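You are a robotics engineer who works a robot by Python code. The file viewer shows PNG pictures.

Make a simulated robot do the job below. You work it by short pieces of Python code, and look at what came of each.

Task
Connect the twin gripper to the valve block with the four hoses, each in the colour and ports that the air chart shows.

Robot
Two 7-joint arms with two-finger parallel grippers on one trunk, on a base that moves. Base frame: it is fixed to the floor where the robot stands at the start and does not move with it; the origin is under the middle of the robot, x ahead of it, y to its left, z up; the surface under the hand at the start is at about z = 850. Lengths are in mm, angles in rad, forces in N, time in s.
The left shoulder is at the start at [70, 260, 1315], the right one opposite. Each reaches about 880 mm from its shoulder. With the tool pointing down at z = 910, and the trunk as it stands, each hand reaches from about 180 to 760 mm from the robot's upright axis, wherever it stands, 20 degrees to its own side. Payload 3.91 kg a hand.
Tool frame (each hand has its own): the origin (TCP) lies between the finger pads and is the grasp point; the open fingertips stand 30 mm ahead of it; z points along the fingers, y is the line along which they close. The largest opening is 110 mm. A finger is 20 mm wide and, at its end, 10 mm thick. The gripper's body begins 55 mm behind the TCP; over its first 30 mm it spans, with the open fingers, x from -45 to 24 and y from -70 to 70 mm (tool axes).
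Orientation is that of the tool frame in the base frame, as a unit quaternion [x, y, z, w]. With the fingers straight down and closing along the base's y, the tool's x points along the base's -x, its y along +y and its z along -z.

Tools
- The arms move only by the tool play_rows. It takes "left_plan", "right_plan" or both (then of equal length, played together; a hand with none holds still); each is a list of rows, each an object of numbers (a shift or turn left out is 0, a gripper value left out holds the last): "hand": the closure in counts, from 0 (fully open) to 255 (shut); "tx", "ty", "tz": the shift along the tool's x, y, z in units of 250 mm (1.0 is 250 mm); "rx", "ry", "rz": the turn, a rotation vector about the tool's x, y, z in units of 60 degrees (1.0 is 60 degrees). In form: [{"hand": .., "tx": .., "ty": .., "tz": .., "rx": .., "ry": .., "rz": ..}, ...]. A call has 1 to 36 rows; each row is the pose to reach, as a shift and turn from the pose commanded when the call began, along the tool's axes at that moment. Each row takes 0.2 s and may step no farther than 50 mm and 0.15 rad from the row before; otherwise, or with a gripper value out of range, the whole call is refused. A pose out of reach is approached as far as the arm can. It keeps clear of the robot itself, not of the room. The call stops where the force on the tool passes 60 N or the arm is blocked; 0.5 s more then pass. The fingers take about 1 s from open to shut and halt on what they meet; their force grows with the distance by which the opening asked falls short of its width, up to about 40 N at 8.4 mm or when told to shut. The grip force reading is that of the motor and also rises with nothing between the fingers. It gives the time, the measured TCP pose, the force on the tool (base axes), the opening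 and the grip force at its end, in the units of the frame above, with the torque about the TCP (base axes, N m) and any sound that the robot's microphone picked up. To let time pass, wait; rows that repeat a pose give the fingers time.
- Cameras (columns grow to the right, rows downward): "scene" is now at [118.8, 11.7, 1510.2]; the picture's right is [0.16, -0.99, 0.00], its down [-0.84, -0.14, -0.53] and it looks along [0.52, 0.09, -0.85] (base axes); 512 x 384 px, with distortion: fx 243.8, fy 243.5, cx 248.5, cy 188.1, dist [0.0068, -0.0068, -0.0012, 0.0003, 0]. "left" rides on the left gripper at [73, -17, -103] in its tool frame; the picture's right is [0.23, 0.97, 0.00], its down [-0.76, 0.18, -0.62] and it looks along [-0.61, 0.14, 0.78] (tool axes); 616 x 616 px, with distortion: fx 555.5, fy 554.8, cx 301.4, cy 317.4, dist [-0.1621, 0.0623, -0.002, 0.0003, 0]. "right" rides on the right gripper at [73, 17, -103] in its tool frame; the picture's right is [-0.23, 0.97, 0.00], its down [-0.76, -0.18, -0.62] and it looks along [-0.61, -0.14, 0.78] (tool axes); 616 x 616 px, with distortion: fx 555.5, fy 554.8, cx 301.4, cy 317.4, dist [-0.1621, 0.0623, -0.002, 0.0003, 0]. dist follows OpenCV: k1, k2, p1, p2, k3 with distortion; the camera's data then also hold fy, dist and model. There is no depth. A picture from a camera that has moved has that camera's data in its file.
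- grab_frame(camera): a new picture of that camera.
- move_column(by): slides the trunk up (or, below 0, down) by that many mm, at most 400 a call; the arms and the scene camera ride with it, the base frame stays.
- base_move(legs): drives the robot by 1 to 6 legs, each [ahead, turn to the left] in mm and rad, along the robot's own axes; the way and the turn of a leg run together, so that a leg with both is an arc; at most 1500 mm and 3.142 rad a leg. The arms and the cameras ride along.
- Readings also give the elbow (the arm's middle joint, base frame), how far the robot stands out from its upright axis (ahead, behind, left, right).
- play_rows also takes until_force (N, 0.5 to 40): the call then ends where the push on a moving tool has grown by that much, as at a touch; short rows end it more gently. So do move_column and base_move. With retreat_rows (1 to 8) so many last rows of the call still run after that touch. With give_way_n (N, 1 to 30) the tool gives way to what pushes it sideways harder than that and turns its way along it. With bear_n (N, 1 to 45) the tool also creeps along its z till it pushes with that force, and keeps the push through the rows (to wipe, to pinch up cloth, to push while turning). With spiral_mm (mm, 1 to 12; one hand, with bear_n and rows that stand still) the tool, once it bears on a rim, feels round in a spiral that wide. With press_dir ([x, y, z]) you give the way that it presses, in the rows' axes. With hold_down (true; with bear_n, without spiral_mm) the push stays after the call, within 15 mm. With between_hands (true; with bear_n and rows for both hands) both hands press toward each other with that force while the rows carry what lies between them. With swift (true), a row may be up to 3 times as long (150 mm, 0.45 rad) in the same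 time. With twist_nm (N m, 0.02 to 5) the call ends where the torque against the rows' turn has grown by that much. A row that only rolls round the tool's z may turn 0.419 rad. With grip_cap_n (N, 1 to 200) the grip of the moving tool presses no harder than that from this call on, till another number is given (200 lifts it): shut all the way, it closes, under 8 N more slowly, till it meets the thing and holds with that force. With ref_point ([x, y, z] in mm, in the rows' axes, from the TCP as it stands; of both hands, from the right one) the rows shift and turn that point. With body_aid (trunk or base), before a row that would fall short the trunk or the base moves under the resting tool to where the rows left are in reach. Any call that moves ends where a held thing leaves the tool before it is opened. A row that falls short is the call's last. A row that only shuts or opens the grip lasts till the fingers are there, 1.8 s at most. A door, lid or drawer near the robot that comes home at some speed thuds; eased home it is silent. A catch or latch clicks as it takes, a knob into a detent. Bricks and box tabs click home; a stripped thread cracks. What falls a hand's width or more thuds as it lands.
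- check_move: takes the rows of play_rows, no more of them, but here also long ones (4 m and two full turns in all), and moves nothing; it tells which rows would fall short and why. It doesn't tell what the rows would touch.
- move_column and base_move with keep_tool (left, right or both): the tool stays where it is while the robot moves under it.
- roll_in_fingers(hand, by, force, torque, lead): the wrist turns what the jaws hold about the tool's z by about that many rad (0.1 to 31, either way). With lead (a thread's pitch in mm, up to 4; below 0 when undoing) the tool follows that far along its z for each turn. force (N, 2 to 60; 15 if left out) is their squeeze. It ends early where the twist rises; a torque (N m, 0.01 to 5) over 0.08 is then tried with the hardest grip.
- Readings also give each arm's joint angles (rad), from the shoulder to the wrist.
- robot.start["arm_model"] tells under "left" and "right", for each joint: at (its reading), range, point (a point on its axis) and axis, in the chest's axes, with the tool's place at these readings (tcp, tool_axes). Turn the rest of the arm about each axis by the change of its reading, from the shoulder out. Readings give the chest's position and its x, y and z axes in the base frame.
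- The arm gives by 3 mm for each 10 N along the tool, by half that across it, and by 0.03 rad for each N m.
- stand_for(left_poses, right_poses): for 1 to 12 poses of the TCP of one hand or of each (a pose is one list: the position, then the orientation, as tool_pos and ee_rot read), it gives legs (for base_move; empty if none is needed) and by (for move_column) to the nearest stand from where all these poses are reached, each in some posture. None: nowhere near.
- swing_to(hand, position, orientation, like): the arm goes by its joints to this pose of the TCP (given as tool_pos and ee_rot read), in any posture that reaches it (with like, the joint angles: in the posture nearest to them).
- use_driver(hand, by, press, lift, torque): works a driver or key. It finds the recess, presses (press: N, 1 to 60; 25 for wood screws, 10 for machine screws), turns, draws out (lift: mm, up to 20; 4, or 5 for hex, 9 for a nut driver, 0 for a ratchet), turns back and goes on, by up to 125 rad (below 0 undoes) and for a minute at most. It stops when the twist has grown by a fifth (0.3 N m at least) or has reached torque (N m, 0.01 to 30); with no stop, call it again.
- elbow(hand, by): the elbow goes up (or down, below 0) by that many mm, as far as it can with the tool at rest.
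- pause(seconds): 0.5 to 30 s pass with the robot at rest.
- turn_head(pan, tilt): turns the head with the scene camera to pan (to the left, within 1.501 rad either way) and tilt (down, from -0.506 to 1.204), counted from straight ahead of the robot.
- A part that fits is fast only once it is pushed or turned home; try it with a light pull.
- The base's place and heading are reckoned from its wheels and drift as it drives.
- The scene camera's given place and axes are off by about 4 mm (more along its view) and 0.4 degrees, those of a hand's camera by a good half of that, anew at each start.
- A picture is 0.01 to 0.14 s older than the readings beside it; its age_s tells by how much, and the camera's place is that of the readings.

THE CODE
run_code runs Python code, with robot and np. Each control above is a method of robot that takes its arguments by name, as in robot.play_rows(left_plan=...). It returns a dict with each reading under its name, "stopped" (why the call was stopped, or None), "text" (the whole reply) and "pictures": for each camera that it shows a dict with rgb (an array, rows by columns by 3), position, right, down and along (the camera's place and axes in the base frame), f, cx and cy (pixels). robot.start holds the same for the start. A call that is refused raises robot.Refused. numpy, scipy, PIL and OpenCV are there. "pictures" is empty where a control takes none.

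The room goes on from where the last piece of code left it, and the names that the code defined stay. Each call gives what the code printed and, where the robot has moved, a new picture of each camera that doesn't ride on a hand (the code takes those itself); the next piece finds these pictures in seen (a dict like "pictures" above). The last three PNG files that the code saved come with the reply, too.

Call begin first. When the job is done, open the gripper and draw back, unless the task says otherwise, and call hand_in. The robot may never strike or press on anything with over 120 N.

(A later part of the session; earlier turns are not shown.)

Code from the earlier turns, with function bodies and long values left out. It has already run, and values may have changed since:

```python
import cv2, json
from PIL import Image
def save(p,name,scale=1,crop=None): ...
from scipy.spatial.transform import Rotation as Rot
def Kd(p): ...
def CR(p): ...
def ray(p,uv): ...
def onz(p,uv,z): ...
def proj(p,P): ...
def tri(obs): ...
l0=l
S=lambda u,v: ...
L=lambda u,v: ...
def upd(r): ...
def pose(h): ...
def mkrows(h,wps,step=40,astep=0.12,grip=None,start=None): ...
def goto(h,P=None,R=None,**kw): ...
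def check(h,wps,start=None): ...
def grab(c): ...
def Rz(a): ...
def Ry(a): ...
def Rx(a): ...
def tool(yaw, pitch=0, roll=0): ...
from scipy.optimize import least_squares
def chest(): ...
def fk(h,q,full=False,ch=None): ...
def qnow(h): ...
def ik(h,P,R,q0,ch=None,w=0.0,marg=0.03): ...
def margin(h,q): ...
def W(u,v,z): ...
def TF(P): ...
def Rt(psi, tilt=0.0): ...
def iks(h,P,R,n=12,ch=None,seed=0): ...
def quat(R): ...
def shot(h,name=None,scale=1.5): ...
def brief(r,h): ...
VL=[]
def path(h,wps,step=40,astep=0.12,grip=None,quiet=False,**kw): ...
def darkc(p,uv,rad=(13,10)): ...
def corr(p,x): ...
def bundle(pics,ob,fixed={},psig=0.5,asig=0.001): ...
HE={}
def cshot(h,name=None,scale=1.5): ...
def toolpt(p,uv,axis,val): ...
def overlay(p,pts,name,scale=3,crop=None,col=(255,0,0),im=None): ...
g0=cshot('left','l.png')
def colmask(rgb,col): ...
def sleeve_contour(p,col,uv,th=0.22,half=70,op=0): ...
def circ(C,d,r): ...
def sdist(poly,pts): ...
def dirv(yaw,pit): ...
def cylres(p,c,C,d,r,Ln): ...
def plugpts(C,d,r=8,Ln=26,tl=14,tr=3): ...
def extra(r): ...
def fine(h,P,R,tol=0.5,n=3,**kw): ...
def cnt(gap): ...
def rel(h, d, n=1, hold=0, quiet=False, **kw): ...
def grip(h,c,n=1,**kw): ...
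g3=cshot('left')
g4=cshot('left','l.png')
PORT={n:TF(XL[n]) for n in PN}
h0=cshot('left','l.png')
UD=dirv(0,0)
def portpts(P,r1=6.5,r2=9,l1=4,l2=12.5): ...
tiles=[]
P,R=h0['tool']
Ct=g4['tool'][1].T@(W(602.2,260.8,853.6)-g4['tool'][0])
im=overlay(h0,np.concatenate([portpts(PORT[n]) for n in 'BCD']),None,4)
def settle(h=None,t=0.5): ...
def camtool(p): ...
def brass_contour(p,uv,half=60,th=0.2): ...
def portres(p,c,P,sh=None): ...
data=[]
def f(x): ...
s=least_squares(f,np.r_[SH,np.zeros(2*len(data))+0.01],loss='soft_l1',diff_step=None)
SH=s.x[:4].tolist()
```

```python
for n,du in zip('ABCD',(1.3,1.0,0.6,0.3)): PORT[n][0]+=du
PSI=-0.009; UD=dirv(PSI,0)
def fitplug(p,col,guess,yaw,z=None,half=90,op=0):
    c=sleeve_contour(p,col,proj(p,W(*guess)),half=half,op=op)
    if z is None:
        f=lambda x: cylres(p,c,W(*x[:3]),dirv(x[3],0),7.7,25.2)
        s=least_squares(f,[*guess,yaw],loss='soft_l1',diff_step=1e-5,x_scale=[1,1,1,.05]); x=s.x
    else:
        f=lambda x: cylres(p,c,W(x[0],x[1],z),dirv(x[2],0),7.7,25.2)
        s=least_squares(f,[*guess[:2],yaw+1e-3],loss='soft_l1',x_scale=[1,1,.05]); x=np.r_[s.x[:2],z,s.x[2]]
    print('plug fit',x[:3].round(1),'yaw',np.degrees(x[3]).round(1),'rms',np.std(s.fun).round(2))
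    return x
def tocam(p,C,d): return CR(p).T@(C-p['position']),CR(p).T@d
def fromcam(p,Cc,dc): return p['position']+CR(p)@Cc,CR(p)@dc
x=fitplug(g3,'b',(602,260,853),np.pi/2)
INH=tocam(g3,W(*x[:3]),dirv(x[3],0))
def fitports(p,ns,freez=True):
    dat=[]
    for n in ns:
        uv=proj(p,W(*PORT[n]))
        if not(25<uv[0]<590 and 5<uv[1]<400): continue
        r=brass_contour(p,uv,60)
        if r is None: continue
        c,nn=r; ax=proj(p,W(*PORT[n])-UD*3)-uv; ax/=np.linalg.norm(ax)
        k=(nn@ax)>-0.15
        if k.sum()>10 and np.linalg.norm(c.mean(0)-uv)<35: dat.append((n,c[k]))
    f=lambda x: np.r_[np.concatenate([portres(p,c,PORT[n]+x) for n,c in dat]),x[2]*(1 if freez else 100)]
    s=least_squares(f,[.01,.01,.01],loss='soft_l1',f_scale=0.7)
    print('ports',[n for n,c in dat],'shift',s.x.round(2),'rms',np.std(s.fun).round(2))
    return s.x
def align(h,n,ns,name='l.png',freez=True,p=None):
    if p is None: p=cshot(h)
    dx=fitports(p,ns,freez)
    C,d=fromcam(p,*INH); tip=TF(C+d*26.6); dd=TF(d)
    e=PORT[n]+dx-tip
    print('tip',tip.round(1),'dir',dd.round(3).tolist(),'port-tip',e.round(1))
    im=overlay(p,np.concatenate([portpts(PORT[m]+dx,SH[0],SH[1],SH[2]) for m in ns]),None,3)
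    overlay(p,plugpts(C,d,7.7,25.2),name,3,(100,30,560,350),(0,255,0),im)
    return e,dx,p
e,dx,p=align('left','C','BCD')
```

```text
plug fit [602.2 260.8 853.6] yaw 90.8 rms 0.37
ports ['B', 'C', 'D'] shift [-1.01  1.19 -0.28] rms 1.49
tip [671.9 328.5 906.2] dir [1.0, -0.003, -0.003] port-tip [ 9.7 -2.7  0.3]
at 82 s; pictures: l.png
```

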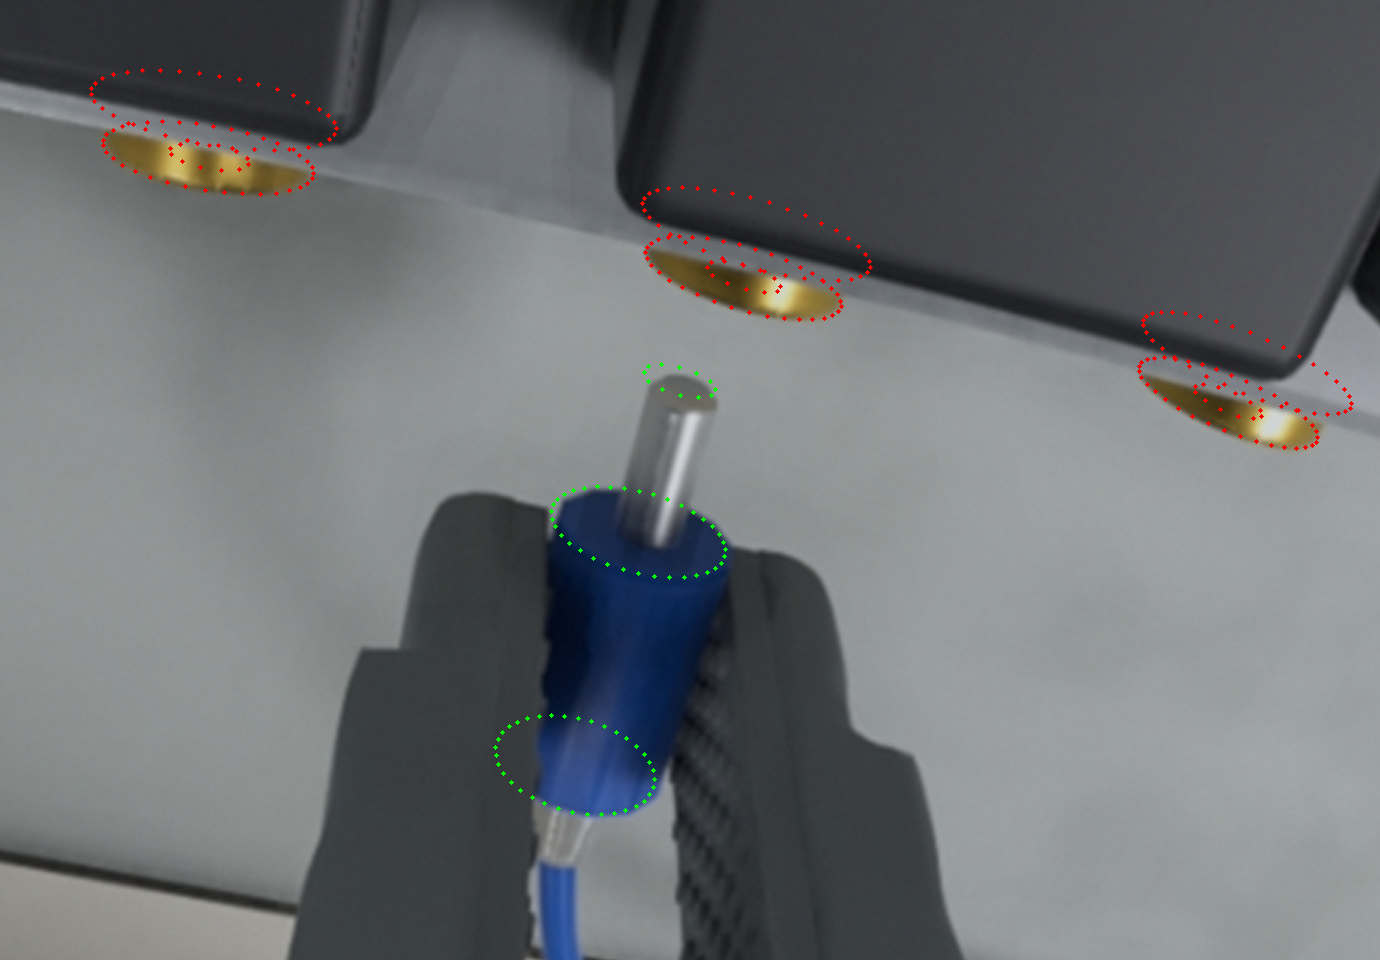

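```python
rel('left',(5,-2.6,0.3),hold=2)
e,dx,p=align('left','C','BCD')
```

```text
[83.1] left stop=None uvz=[648.9 324.3 935.2] F=[ 0.1 -0.7 -0.1] T=[-0.03 -0.03  0.03] gap=14.5 gf=39.7 q=[ 1.64  0.61 -2.14  1.78 -1.04 -0.04 -0.43]
ports ['B', 'C', 'D'] shift [-0.19  0.86  1.06] rms 0.43
tip [676.8 324.6 908. ] dir [1.0, -0.002, -0.005] port-tip [ 5.6  0.9 -0.1]
at 83 s; pictures: scene, l.png
```

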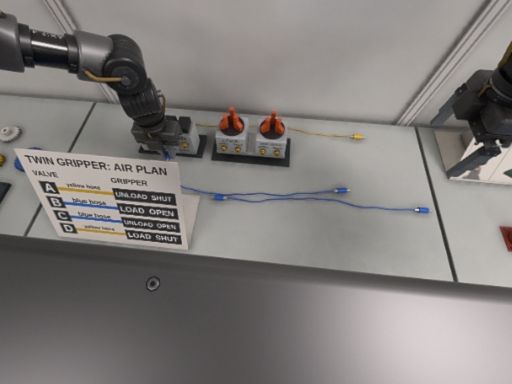

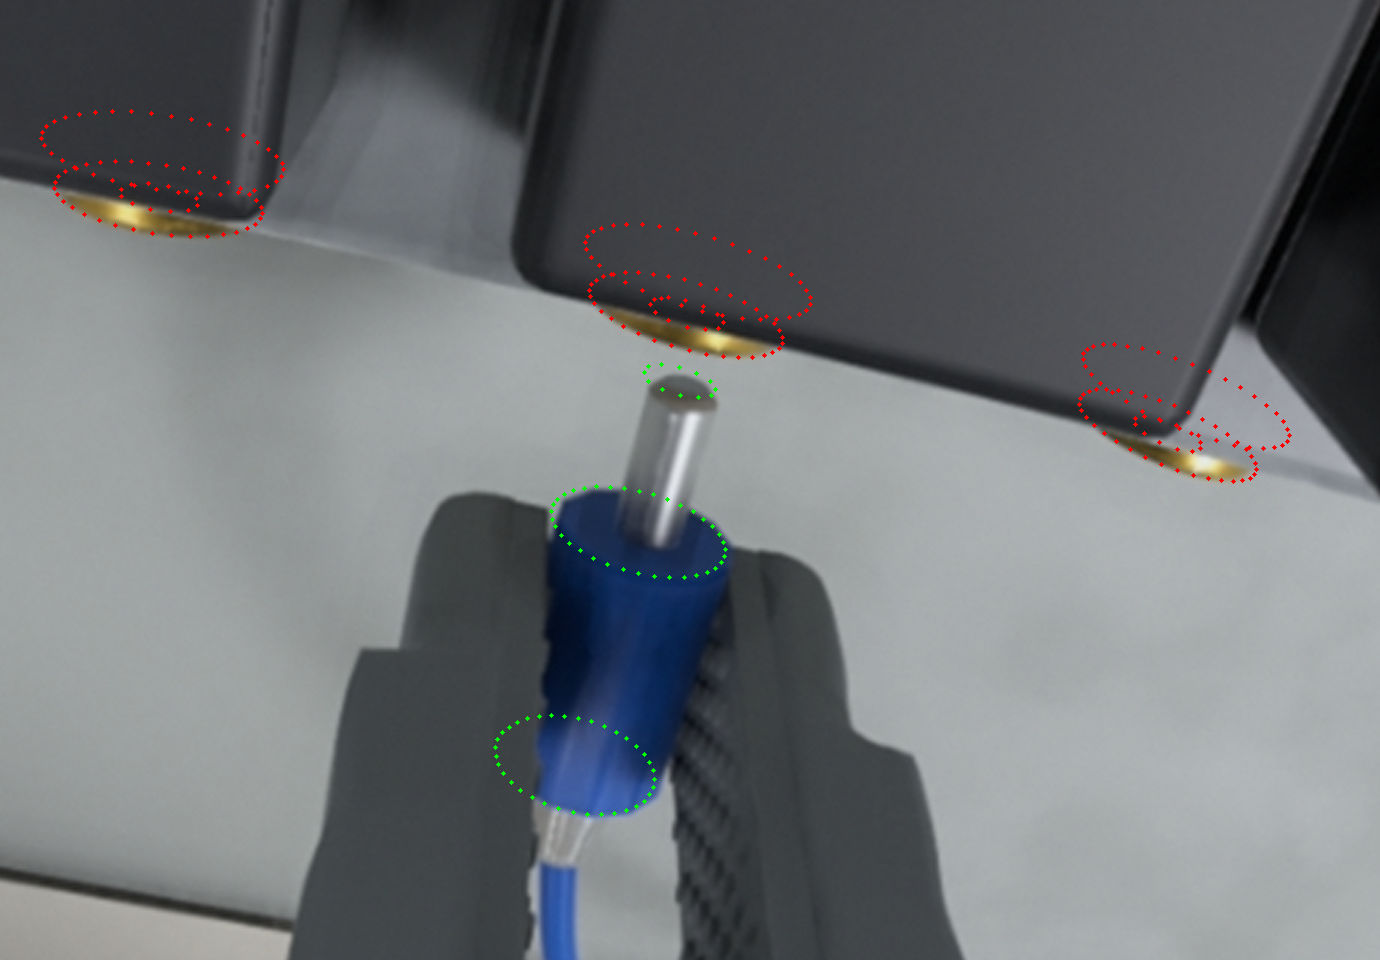

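```python
rel('left',(3,0.7,0),hold=2)
for i in range(9):
    r=rel('left',(2,-0.02,0),hold=3)
    F=TF(r['left_force'])
    if np.linalg.norm(F)>12: break
p=cshot('left','l.png')
```

```text
[83.8] left stop=None uvz=[653.1 323.9 933.8] F=[ 0.5  0.6 -0.4] T=[-0.01  0.02  0.01] gap=14.5 gf=39.9 q=[ 1.64  0.61 -2.14  1.76 -1.04 -0.04 -0.44]
[84.7] left stop=None uvz=[654.7 323.8 934.6] F=[ 0.4 -0.5 -0.3] T=[0.02 0.01 0.03] gap=14.5 gf=39.9 q=[ 1.64  0.61 -2.14  1.75 -1.04 -0.03 -0.45]
[85.6] left stop=None uvz=[655.9 324.  934.2] F=[ 0.1 -0.4 -0.4] T=[-0.   -0.02  0.04] gap=14.5 gf=39.9 q=[ 1.64  0.61 -2.14  1.74 -1.04 -0.03 -0.45]
[86.5] left stop=None uvz=[658.  324.2 933.9] F=[-2.7 -0.5  1. ] T=[0.02 0.01 0.02] gap=14.5 gf=40.6 q=[ 1.64  0.6  -2.14  1.74 -1.04 -0.02 -0.46]
[87.4] left stop=None uvz=[658.8 324.  934.1] F=[-3.6 -0.5 -0.4] T=[-0.05  0.1  -0.05] gap=14.5 gf=39.9 q=[ 1.64  0.6  -2.14  1.73 -1.04 -0.03 -0.46]
[88.3] left stop=None uvz=[661.8 324.3 934.7] F=[-3.4  1.2 -2.1] T=[-0.01  0.15  0.06] gap=14.5 gf=39.9 q=[ 1.64  0.6  -2.14  1.73 -1.04 -0.02 -0.46]
[89.2] left stop=None uvz=[661.5 323.6 934.5] F=[-4.3  1.8  0.6] T=[0.06 0.07 0.04] gap=14.5 gf=40.2 q=[ 1.64  0.6  -2.14  1.72 -1.04 -0.02 -0.46]
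[90.1] left stop=None uvz=[664.2 322.9 934.2] F=[-6.7  1.8 -0.9] T=[0.   0.15 0.01] gap=14.5 gf=40.1 q=[ 1.64  0.59 -2.14  1.71 -1.04 -0.01 -0.47]
[91.0] left stop=None uvz=[663.7 323.3 934.2] F=[-10.    0.3   0.3] T=[-0.    0.17  0.05] gap=14.5 gf=40.5 q=[ 1.64  0.59 -2.14  1.7  -1.04 -0.01 -0.48]
[91.9] left stop=None uvz=[664.4 324.4 934.6] F=[-12.7   0.4   1.8] T=[0.02 0.23 0.01] gap=14.5 gf=39.6 q=[ 1.64  0.59 -2.14  1.7  -1.04  0.   -0.48]
at 92 s; pictures: scene, l.png
```

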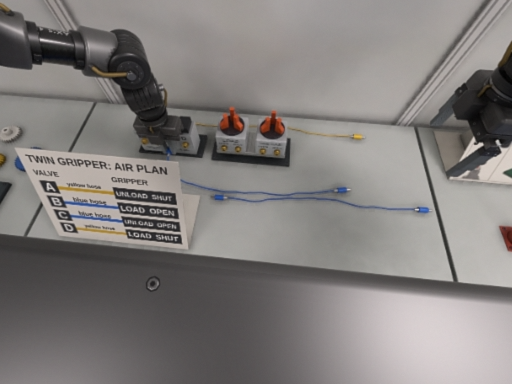

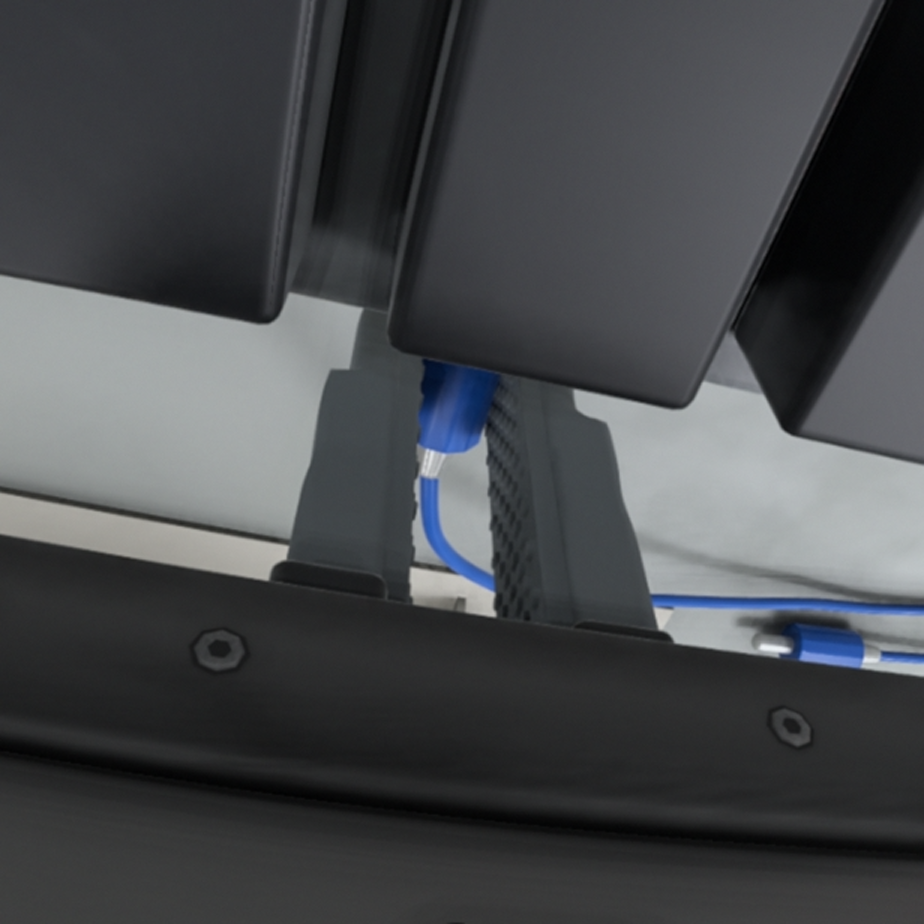

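```python
for i in range(12):
    r=rel('left',(2,-0.02,0),hold=3)
    F=TF(r['left_force'])
    if np.linalg.norm(F)>28: break
p=cshot('left','l.png')
```

```text
[92.8] left stop=None uvz=[668.2 323.5 934.2] F=[-8.9  0.   1.3] T=[-0.01  0.21 -0.02] gap=14.5 gf=40.0 q=[ 1.64  0.59 -2.14  1.68 -1.04  0.   -0.49]
   >> heard: snap
[93.7] left stop=None uvz=[668.5 323.5 934.4] F=[-12.4  -1.7  -2.2] T=[-0.04  0.29 -0.06] gap=14.5 gf=40.1 q=[ 1.64  0.58 -2.14  1.68 -1.04  0.01 -0.49]
[94.6] left stop=None uvz=[668.6 323.6 934.4] F=[-16.7  -1.9  -1.4] T=[-0.04  0.31 -0.07] gap=14.5 gf=39.9 q=[ 1.64  0.58 -2.14  1.67 -1.04  0.02 -0.5 ]
[95.5] left stop=None uvz=[668.6 323.5 934.5] F=[-19.9  -1.3   1.7] T=[-0.02  0.36 -0.03] gap=14.5 gf=40.0 q=[ 1.64  0.58 -2.14  1.66 -1.04  0.02 -0.5 ]
[96.4] left stop=None uvz=[668.7 323.6 934.5] F=[-23.9  -1.    1.2] T=[-0.01  0.41 -0.06] gap=14.5 gf=40.1 q=[ 1.64  0.58 -2.14  1.66 -1.04  0.03 -0.5 ]
[97.3] left stop=None uvz=[668.9 325.1 933.9] F=[-27.9  -2.1   2.7] T=[-0.02  0.48 -0.03] gap=14.5 gf=40.3 q=[ 1.63  0.57 -2.14  1.65 -1.05  0.04 -0.51]
at 97 s; pictures: scene, l.png
```

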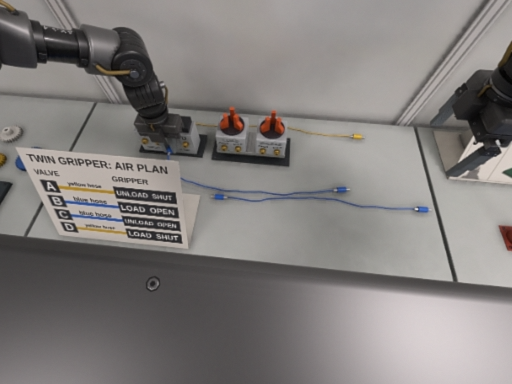

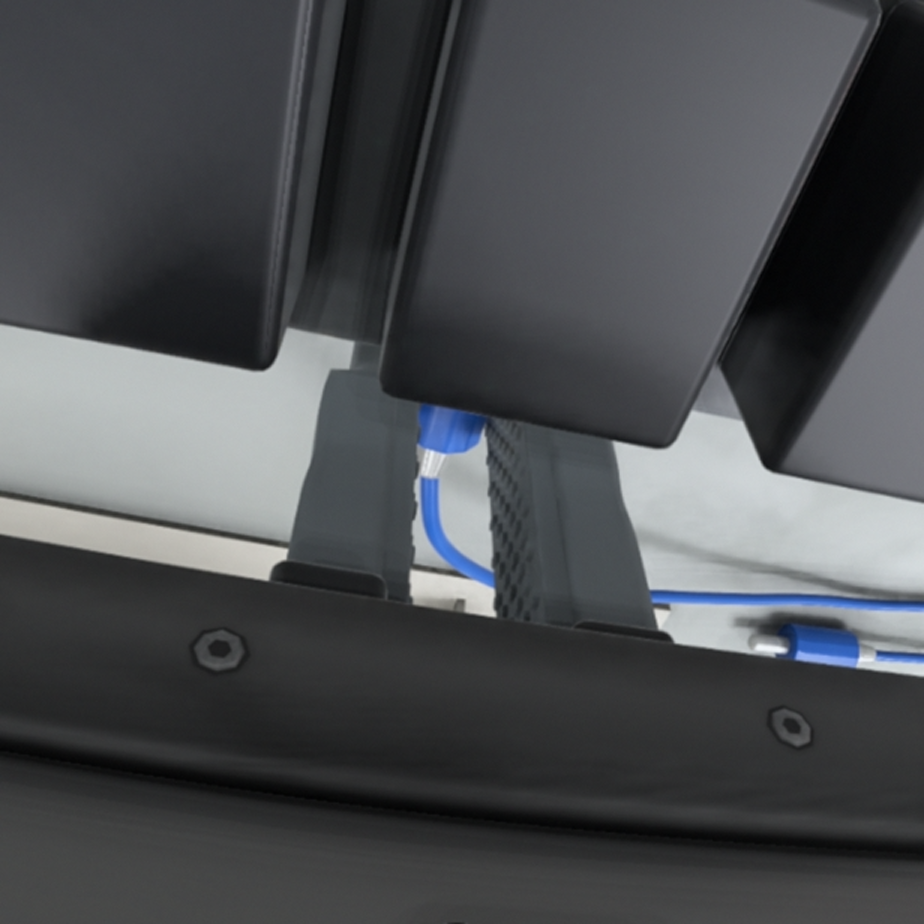

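```python
rel('left',(-14.5,0,0),n=4,hold=3)
rel('left',(-2.5,0,0),n=1,hold=3)
```

```text
[98.8] left stop=None uvz=[668.2 325.2 933.7] F=[1.  2.1 0. ] T=[0.06 0.01 0.04] gap=14.5 gf=40.0 q=[ 1.64  0.59 -2.13  1.7  -1.04 -0.02 -0.48]
[99.7] left stop=None uvz=[668.  325.2 933.5] F=[ 6.7  1.6 -1.2] T=[-0.01 -0.07 -0.01] gap=14.5 gf=39.5 q=[ 1.64  0.6  -2.13  1.71 -1.04 -0.03 -0.47]
at 100 s; pictures: scene
```

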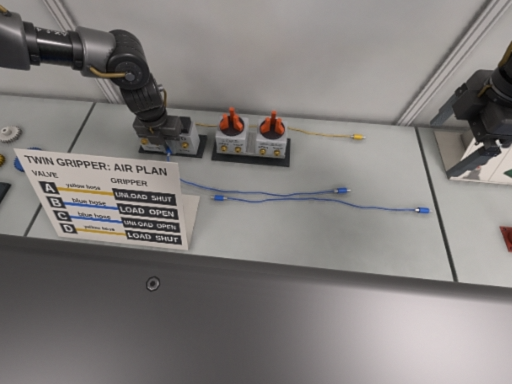

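```python
rel('left',(3,0,0),hold=1)
grip('left',cnt(28),2)
rel('left',(-4,0,45),n=3)
path('left',[(W(640,300,1010),Rt(np.pi/2))])
p=cshot('left','l.png')
s3=grab('scene'); save(s3,'s.png',4,(80,60,440,260))
```

```text
[100.2] left stop=None uvz=[668.  325.3 933.6] F=[ 3.3  1.1 -0.7] T=[-0.   -0.06  0.02] gap=14.5 gf=40.5 q=[ 1.64  0.6  -2.13  1.7  -1.04 -0.02 -0.48]
[101.2] left stop=None uvz=[668.1 324.6 934.5] F=[-0.1 -0.7  0.4] T=[-0.01  0.01 -0.01] gap=28.5 gf=0.1 q=[ 1.64  0.6  -2.13  1.7  -1.04 -0.02 -0.48]
[102.3] left stop=None uvz=[664.3 324.5 980.3] F=[-0.3 -0.8 -0.3] T=[ 0.01 -0.01  0.  ] gap=28.5 gf=0.0 q=[ 1.74  0.62 -2.13  1.79 -1.09  0.03 -0.43]
[105.5] left stop=None uvz=[ 640.9  300.  1009.7] F=[ 0.1 -0.  -0.3] T=[-0.01 -0.01 -0.01] gap=28.5 gf=0.0 q=[ 1.74  0.62 -2.    1.91 -1.22  0.02  1.27]
at 106 s; pictures: scene, l.png, s.png
```

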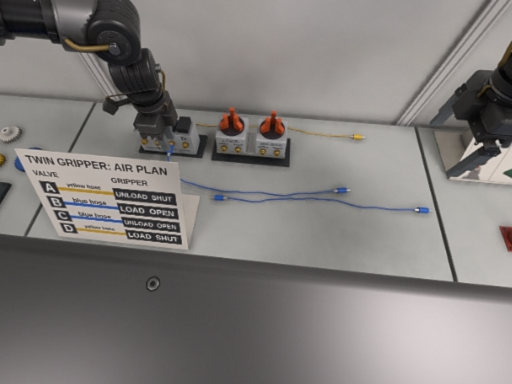

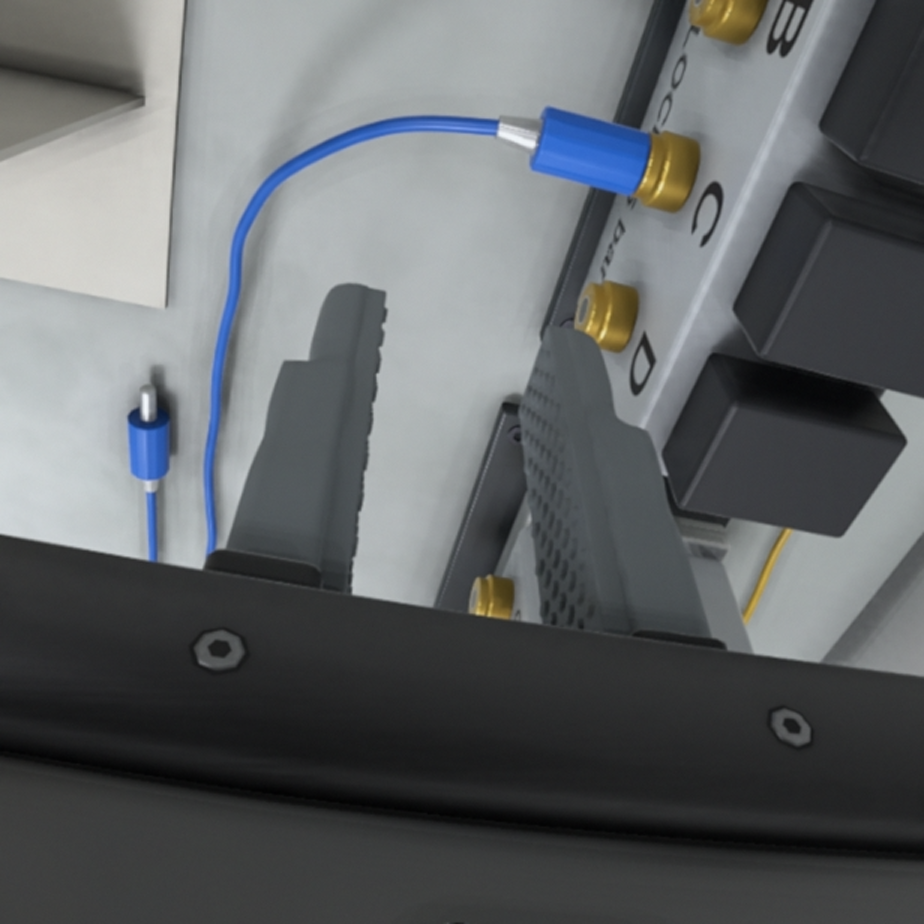

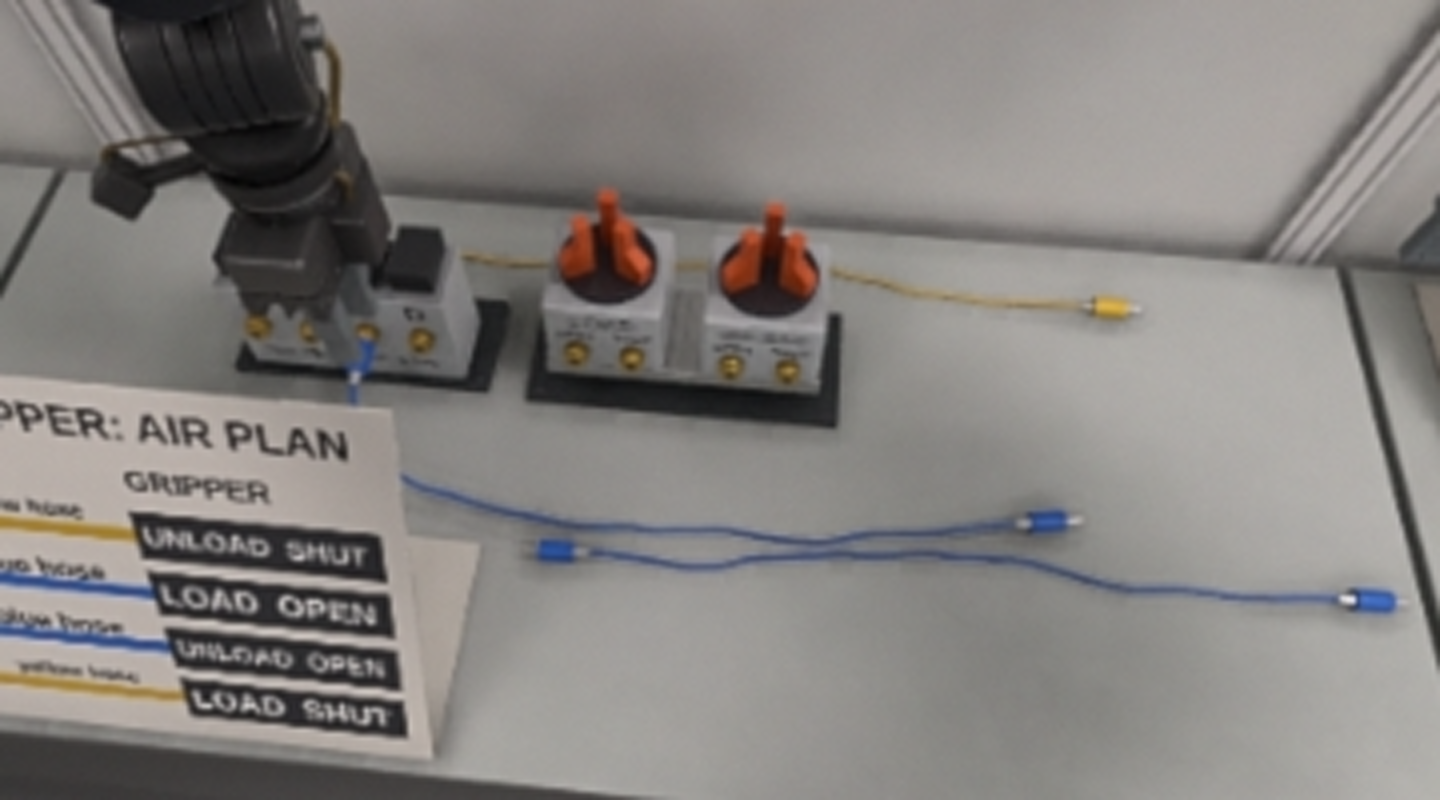

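```python
allp=VL
MOUNT={}
MOUNT['left']=(np.array([73,-17,-103.]),Rot.from_matrix([camtool(p)[1] for p in VL]).mean().as_matrix())
print(np.mean([camtool(p)[0] for p in VL],0))
def shot(h,name=None,scale=1.5):
    p=dict(grab(h)); p['tool']=pose(h); p['hand']=h
    if h in MOUNT:
        t,Rm=MOUNT[h]; R=CR(p)@Rm.T; p['ctool']=(p['position']-R@t,R)
    if name: save(p,name,scale)
    return p
def relpose(h,p,P,R,step=15,astep=0.1,hold=1,quiet=False,**kw):
    # move so that the tool, as seen by picture p, gets to P,R
    rows=mkrows(h,[(P,R)],step,astep,start=p['ctool']); rows+=[dict(rows[-1]) for _ in range(hold)]
    r=upd(robot.play_rows(**{h+'_plan':rows},**kw))
    if not quiet: brief(r,h); extra(r)
    return r
ZP={'left':853.5}
def look(h,col,uv,yaw,name='l.png',op=0):
    p=cshot(h); x=fitplug(p,col,(*uv,ZP[h]),yaw,z=ZP[h],op=op)
    C=W(*x[:3]); d=dirv(x[3],0); P,R=p['ctool']; print(' in tool',(R.T@(C-P)).round(1),(R.T@d).round(3))
    overlay(p,plugpts(C,d,7.7,25.2,13.2),name,1.5)
    return p,x
path('left',[(W(640,140,1020),Rt(np.pi/2)),(W(620,120,1020),Rt(0)),(W(560,120,1000),Rt(-np.pi/2))],grip=cnt(26))
path('left',[(W(550,150,925),Rt(-np.pi/2))],step=20)
p,x=look('left','b',(549,164),np.pi/2)
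s3=grab('scene'); save(s3,'s.png',4,(80,60,440,260))
```

```text
[  72.67  -15.96 -101.54]
[112.5] left stop=None uvz=[ 559.3  120.6 1000.4] F=[ 0.4  0.2 -0.1] T=[ 0.   -0.03  0.  ] gap=25.6 gf=0.0 q=[ 1.87  0.08 -2.19  2.07 -0.91  0.   -1.25]
[114.0] left stop=None uvz=[549.2 149.2 925. ] F=[0.3 0.  0.2] T=[ 0.01 -0.02  0.  ] gap=25.6 gf=0.0 q=[ 1.64  0.16 -2.2   2.02 -0.98 -0.18 -1.36]
plug fit [549.6 164.8 853.5] yaw 91.5 rms 0.5
 in tool [-15.7   0.5  69.7] [-1.    0.03 -0.  ]
at 114 s; pictures: scene, l.png, s.png
```

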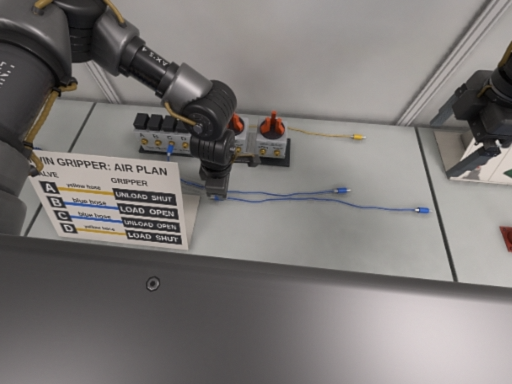

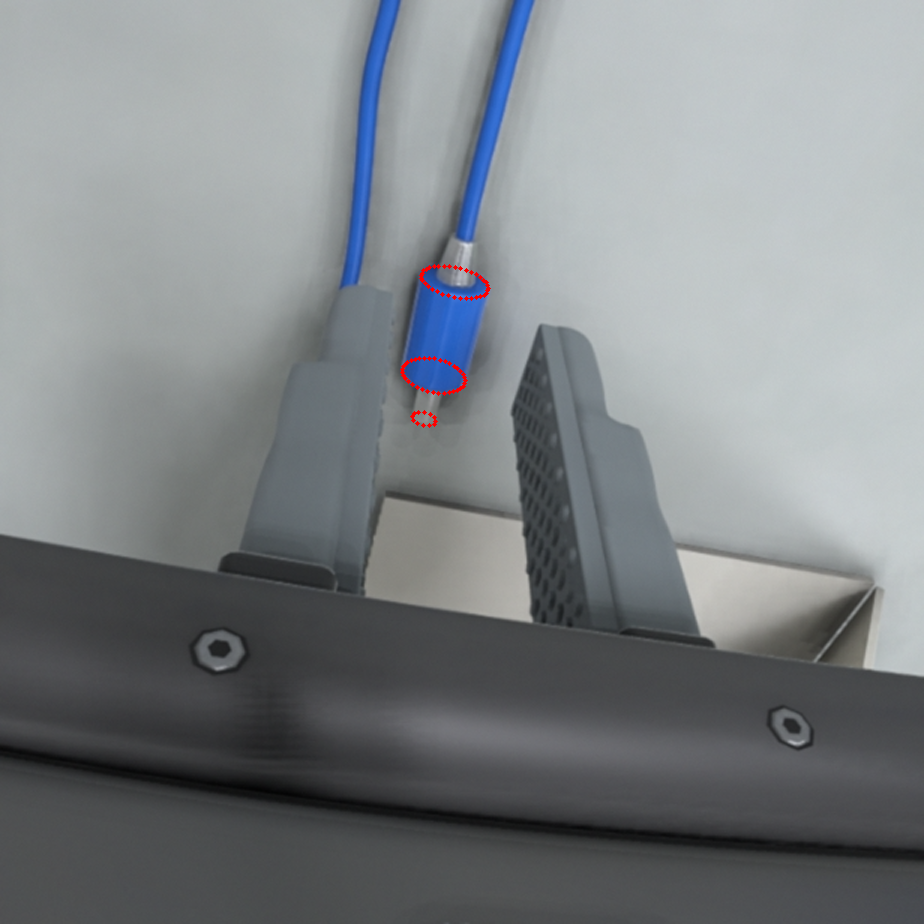

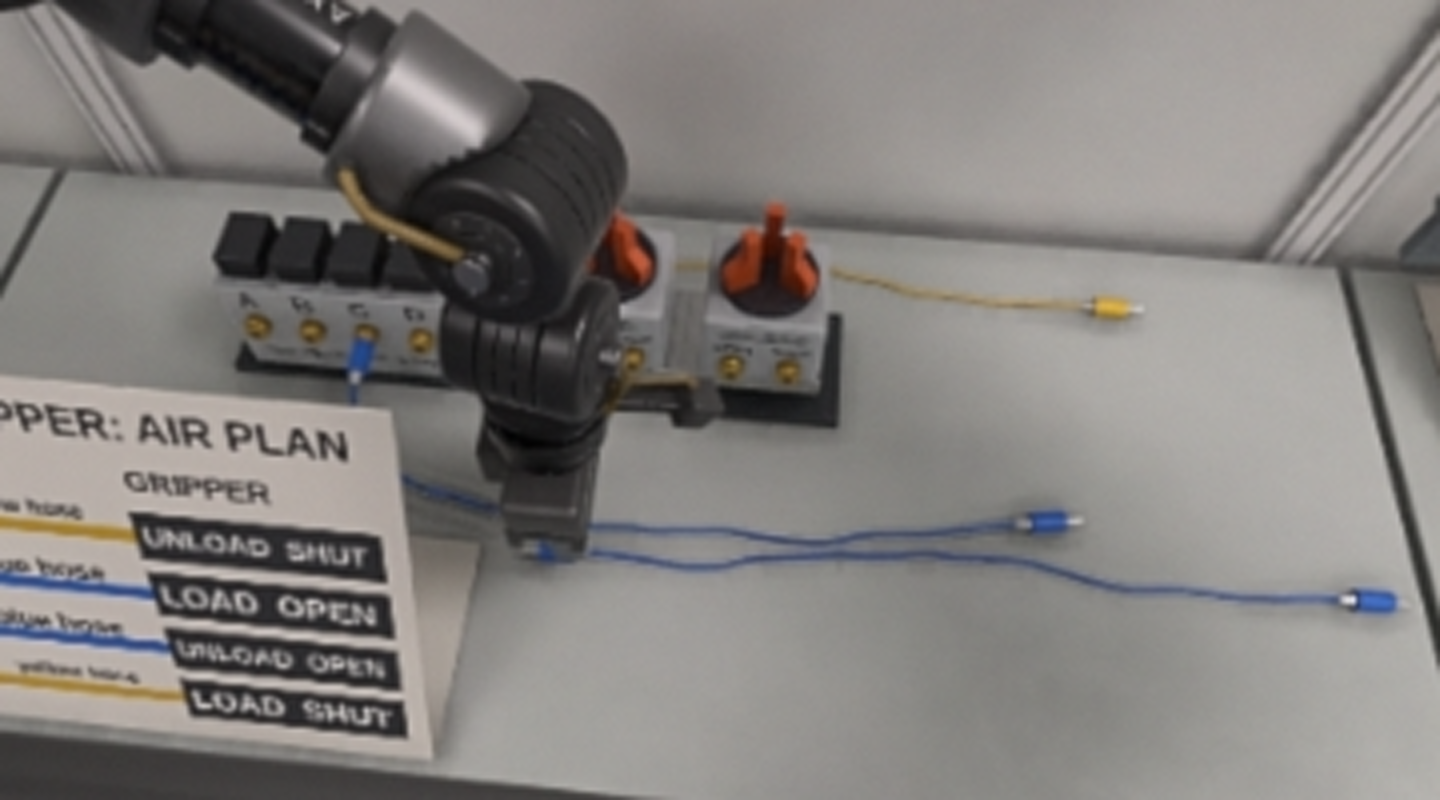

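```python
def down(h,d=22,f=3):
    r=rel(h,(0,0,-d),n=int(d/2.5)+1,until_force=f,quiet=True)
    print('down',r['stopped'] is not None,TF(r[h+'_tool_pos']).round(1),TF(r[h+'_force']).round(1))
    return r
relpose('left',p,W(x[0]-2,x[1]-4,893),Rt(x[3]-np.pi))
down('left')
rel('left',(0,0,1.5))
grip('left',255,3)
rel('left',(0,0,12),n=2)
rel('left',(-25,-85,0),n=8)
down('left',16)
rel('left',(0,0,1.0))
grip('left',cnt(28),2)
rel('left',(0,0,50),n=3)
s3=grab('scene'); save(s3,'s.png',4,(80,60,440,260))
p=cshot('left','l.png')
```

```text
[115.1] left stop=None uvz=[547.4 162.  893.4] F=[-0.2  0.  -0.2] T=[-0.01 -0.01  0.02] gap=25.6 gf=0.1 q=[ 1.58  0.18 -2.23  1.98 -0.95 -0.25 -1.39]
down True [546.1 160.4 880.5] [0.3 0.7 0.7]
[117.8] left stop=None uvz=[547.5 159.7 882.1] F=[-1.3  0.1  0.6] T=[-0.01 -0.01  0.01] gap=25.6 gf=0.0 q=[ 1.51  0.2  -2.19  1.95 -0.99 -0.28 -1.43]
[119.0] left stop=None uvz=[547.6 161.  881.5] F=[-0.1  0.6  0.1] T=[ 0.03 -0.02  0.02] gap=14.6 gf=40.5 q=[ 1.51  0.21 -2.19  1.95 -0.99 -0.28 -1.44]
[119.8] left stop=None uvz=[546.5 159.9 893.2] F=[ 1.2 -0.2  0.7] T=[0.   0.01 0.03] gap=14.6 gf=39.6 q=[ 1.53  0.21 -2.18  1.97 -1.01 -0.26 -1.42]
[121.7] left stop=None uvz=[521.9  75.9 892.9] F=[0.1 0.3 0.6] T=[-0.01  0.   -0.02] gap=14.6 gf=40.1 q=[ 1.5  -0.01 -2.11  1.89 -1.08 -0.24 -1.24]
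down True [522.6  75.6 881.9] [-0.8  0.5  1.2]
[124.2] left stop=None uvz=[522.1  74.3 882.5] F=[-0.1  0.1  0.3] T=[-0.   -0.01  0.02] gap=14.6 gf=40.1 q=[ 1.47 -0.02 -2.12  1.87 -1.07 -0.26 -1.26]
[125.2] left stop=None uvz=[522.1  74.1 882.5] F=[-0.6 -0.1  0.5] T=[-0.02  0.03 -0.03] gap=28.4 gf=0.1 q=[ 1.47 -0.02 -2.12  1.87 -1.07 -0.25 -1.26]
[126.4] left stop=None uvz=[521.9  76.2 932.5] F=[ 0.5 -0.1  0.6] T=[-0.   -0.02  0.01] gap=28.4 gf=0.0 q=[ 1.57 -0.   -2.05  1.97 -1.12 -0.19 -1.18]
at 126 s; pictures: scene, s.png, l.png
```

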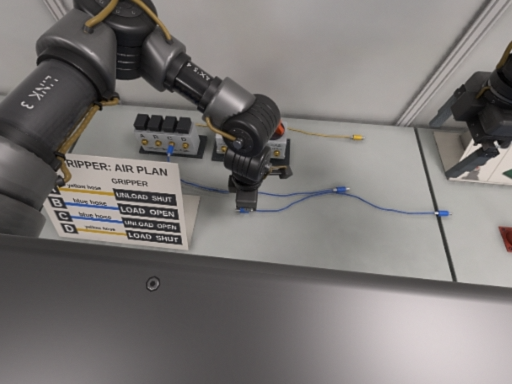

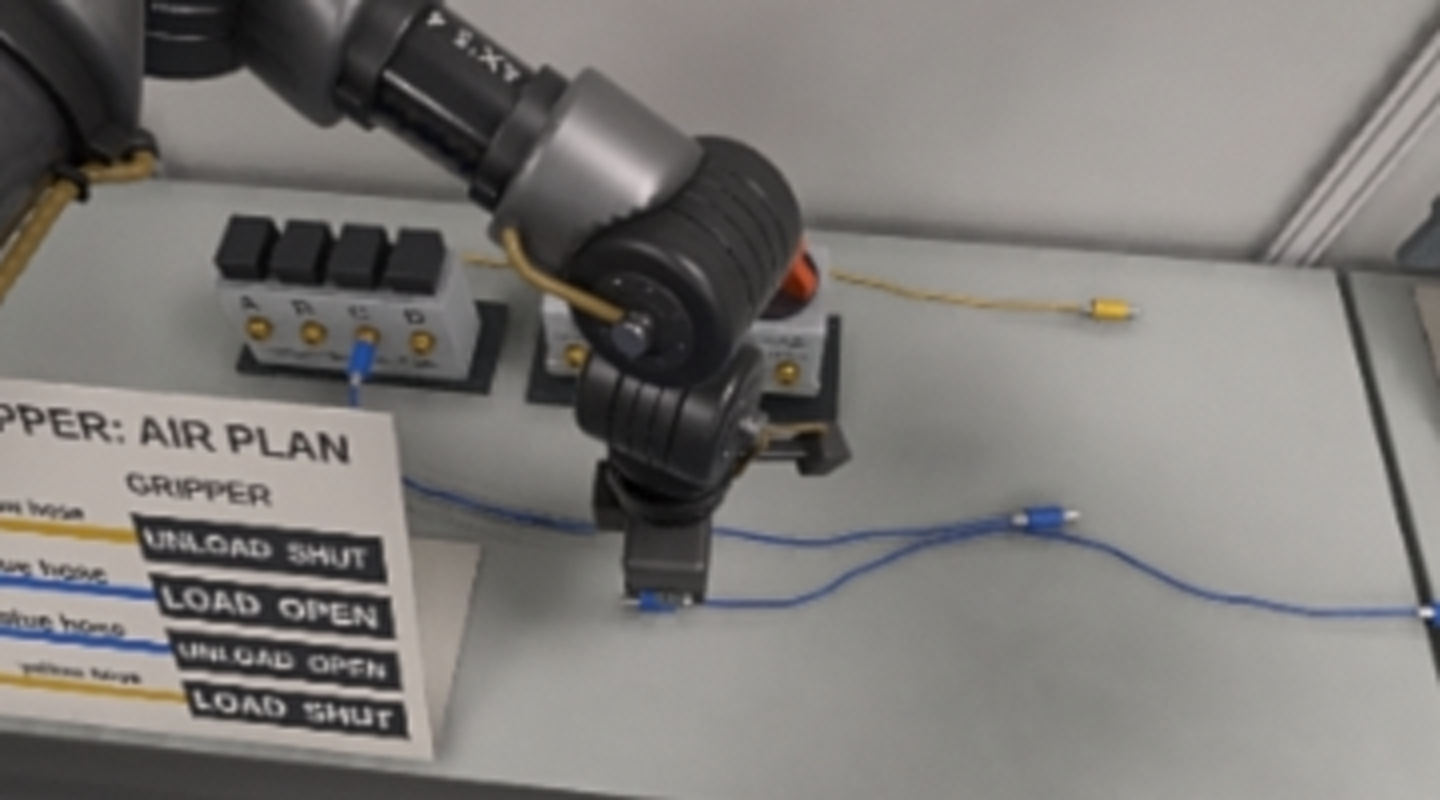

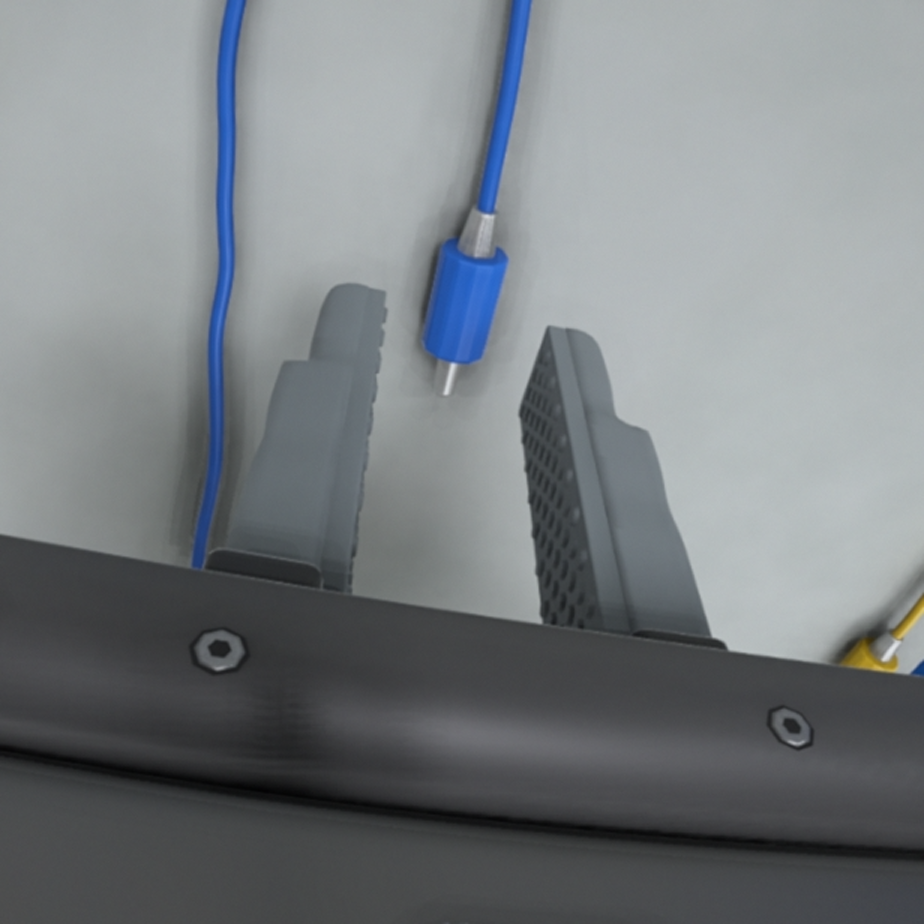

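```python
def pick(h,col,uv,yaw,back=2.0,gap=28,op=0,lift=25):
    global INH
    p,x=look(h,col,uv,yaw,None,op)
    G=x[:2]-back*np.array([np.cos(x[3]),np.sin(x[3])])
    relpose(h,p,W(*G,895),Rt(x[3]),quiet=True)
    p,x=look(h,col,x[:2],x[3],None,op)
    G=x[:2]-back*np.array([np.cos(x[3]),np.sin(x[3])])
    relpose(h,p,W(*G,890),Rt(x[3]),quiet=True)
    r=down(h,18)
    assert r['stopped'] is not None and TF(r[h+'_tool_pos'])[2]<883.5
    rel(h,(0,0,1.3),hold=1,quiet=True)
    p=cshot(h); x=fitplug(p,col,x[:3],x[3],op=op)
    INH=tocam(p,W(*x[:3]),dirv(x[3],0))
    P,R=p['ctool']; print(' in tool',(R.T@(W(*x[:3])-P)).round(1),(R.T@dirv(x[3],0)).round(3))
    grip(h,255,3)
    rel(h,(0,0,lift),n=3,hold=1)
    p=cshot(h); C,d=fromcam(p,*INH)
    overlay(p,plugpts(C,d,7.7,25.2,13.2),'g.png',3,(150,100,470,400),(0,255,0))
    return p
path('left',[(W(522,77,940),Rt(0)),(W(522,77,935),Rt(np.pi/2))])
p=pick('left','b',(522,80),np.pi/2)
```

```text
[132.3] left stop=None uvz=[523.   75.5 934.7] F=[0.4 0.6 1.3] T=[ 0.    0.02 -0.02] gap=28.4 gf=0.0 q=[ 1.53  0.02 -2.    1.96 -1.19 -0.2   1.92]
plug fit [518.1  87.4 853.5] yaw 92.6 rms 0.26
 in tool [10.6 -4.5 79.6] [ 1.   -0.04 -0.  ]
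plug fit [519.3  86.9 853.5] yaw 92.7 rms 0.41
 in tool [ 0.9 -0.8 41.6] [ 1.   -0.01 -0.  ]
down True [517.5  82.6 880.4] [-0.   0.7  0.8]
plug fit [518.2  87.6 853.9] yaw 92.5 rms 0.5
 in tool [ 2.4  0.7 25.8] [1.   0.01 0.01]
[138.1] left stop=None uvz=[516.4  82.5 881.2] F=[-0.4  0.7  0.4] T=[-0.   -0.02 -0.02] gap=14.6 gf=39.8 q=[ 1.42  0.02 -2.07  1.88 -1.14 -0.29  1.9 ]
[139.1] left stop=None uvz=[516.9  84.3 907.6] F=[-0.1  0.  -0.7] T=[0.01 0.02 0.05] gap=14.6 gf=40.1 q=[ 1.48  0.03 -2.03  1.94 -1.18 -0.26  1.95]
at 139 s; pictures: scene, g.png
```

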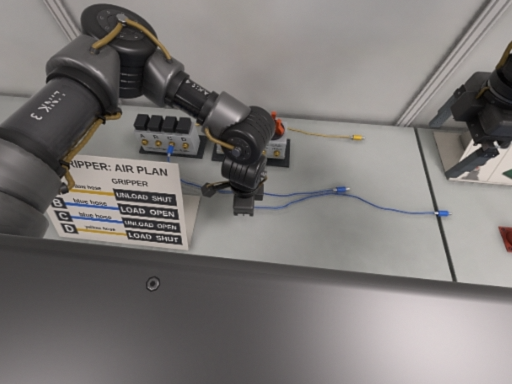

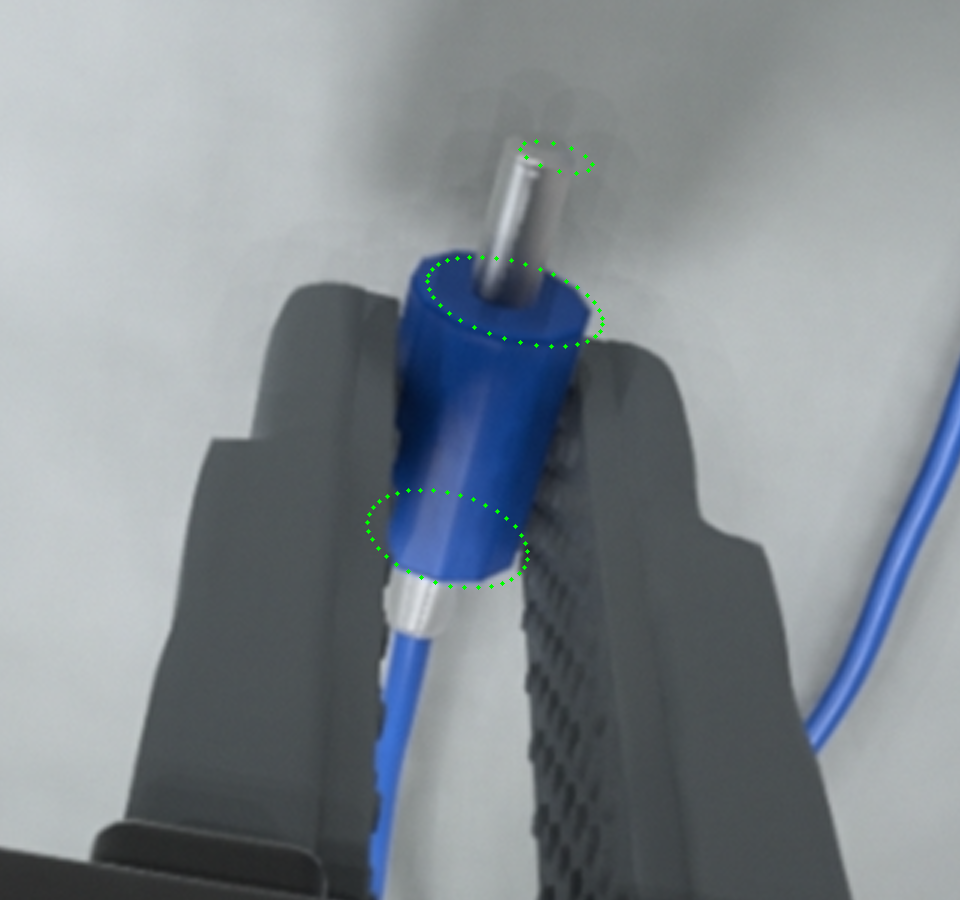

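```python
def inhand(h,col,p=None,op=0):
    global INH
    if p is None: p=cshot(h)
    P,R=p['ctool']; C,d=fromcam(p,*INH); c0=R.T@(C-P); d0=R.T@d
    c=sleeve_contour(p,col,proj(p,C),half=90,op=op)
    fr=proj(p,C+d*12.6); bk=proj(p,C-d*12.6); ax=(fr-bk)/np.linalg.norm(fr-bk)
    sd=np.array([-ax[1],ax[0]])*(1 if h=='left' else -1)
    t=(c-bk)@ax; side=(c-bk)@sd; Ln=np.linalg.norm(fr-bk)
    k=(t>Ln*0.95)|(side>0)
    def mk(x): 
        dd=np.array([1,x[2],d0[2]]); return P+R@np.array([x[0],x[1],c0[2]]),R@dd/np.linalg.norm(dd)
    f=lambda x: np.r_[cylres(p,c[k],*mk(x),7.7,25.2),x[2]*300]
    s=least_squares(f,[c0[0],c0[1]+.01,0.001],loss='soft_l1',f_scale=0.7,x_scale=[1,1,.02])
    C,d=mk(s.x); INH=tocam(p,C,d)
    print('inhand',s.x.round(2),'z',c0[2].round(1),'rms',np.std(s.fun).round(2))
    overlay(p,plugpts(C,d,7.7,25.2,13.2),'g.png',3,(150,100,470,400),(0,255,0))
inhand('left','b',p)
def align(h,n,ns,name='l.png',freez=True,p=None):
    if p is None: p=cshot(h)
    dx=fitports(p,ns,freez)
    C,d=fromcam(p,*INH); tip=TF(C+d*25.8); dd=TF(d)
    e=PORT[n]+dx-tip
    print('tip',tip.round(1),'dir',dd.round(3).tolist(),'port-tip',e.round(1))
    im=overlay(p,np.concatenate([portpts(PORT[m]+dx,SH[0],SH[1],SH[2]) for m in ns]),None,2.5)
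    overlay(p,plugpts(C,d,7.7,25.2,13.2),name,2.5,(100,30,560,350),(0,255,0),im)
    return e,dx,p
path('left',[(W(560,110,965),None),(W(615,170,975),Rt(np.pi/2-0.2)),(W(625,300,985),Rt(0.9)),(W(628,366,985),Rt(PSI))],step=20,astep=0.1)
path('left',[(W(630,366,950),None),(W(640,366,934),None)],step=12)
e,dx,p=align('left','B',['A','B'])
s3=grab('scene'); save(s3,'s.png',3,(80,60,480,260))
```

```text
inhand [ 2.51 -0.22 -0.  ] z 25.8 rms 0.78
[144.7] left stop=None uvz=[627.7 366.  983.1] F=[-0.3 -0.2 -0.2] T=[ 0.02 -0.05 -0.05] gap=14.6 gf=40.1 q=[ 1.76  0.76 -2.14  1.91 -1.11 -0.   -0.47]
[146.2] left stop=None uvz=[641.2 365.5 933.7] F=[-0.5  0.3  0. ] T=[-0.02  0.03  0.01] gap=14.6 gf=40.1 q=[ 1.64  0.72 -2.15  1.79 -1.04 -0.06 -0.54]
ports ['A', 'B'] shift [-0.8  -0.52 -0.25] rms 0.45
tip [670.6 365.  906.4] dir [1.0, -0.005, -0.004] port-tip [11.6  1.1  0.2]
at 146 s; pictures: scene, g.png, l.png, s.png
```

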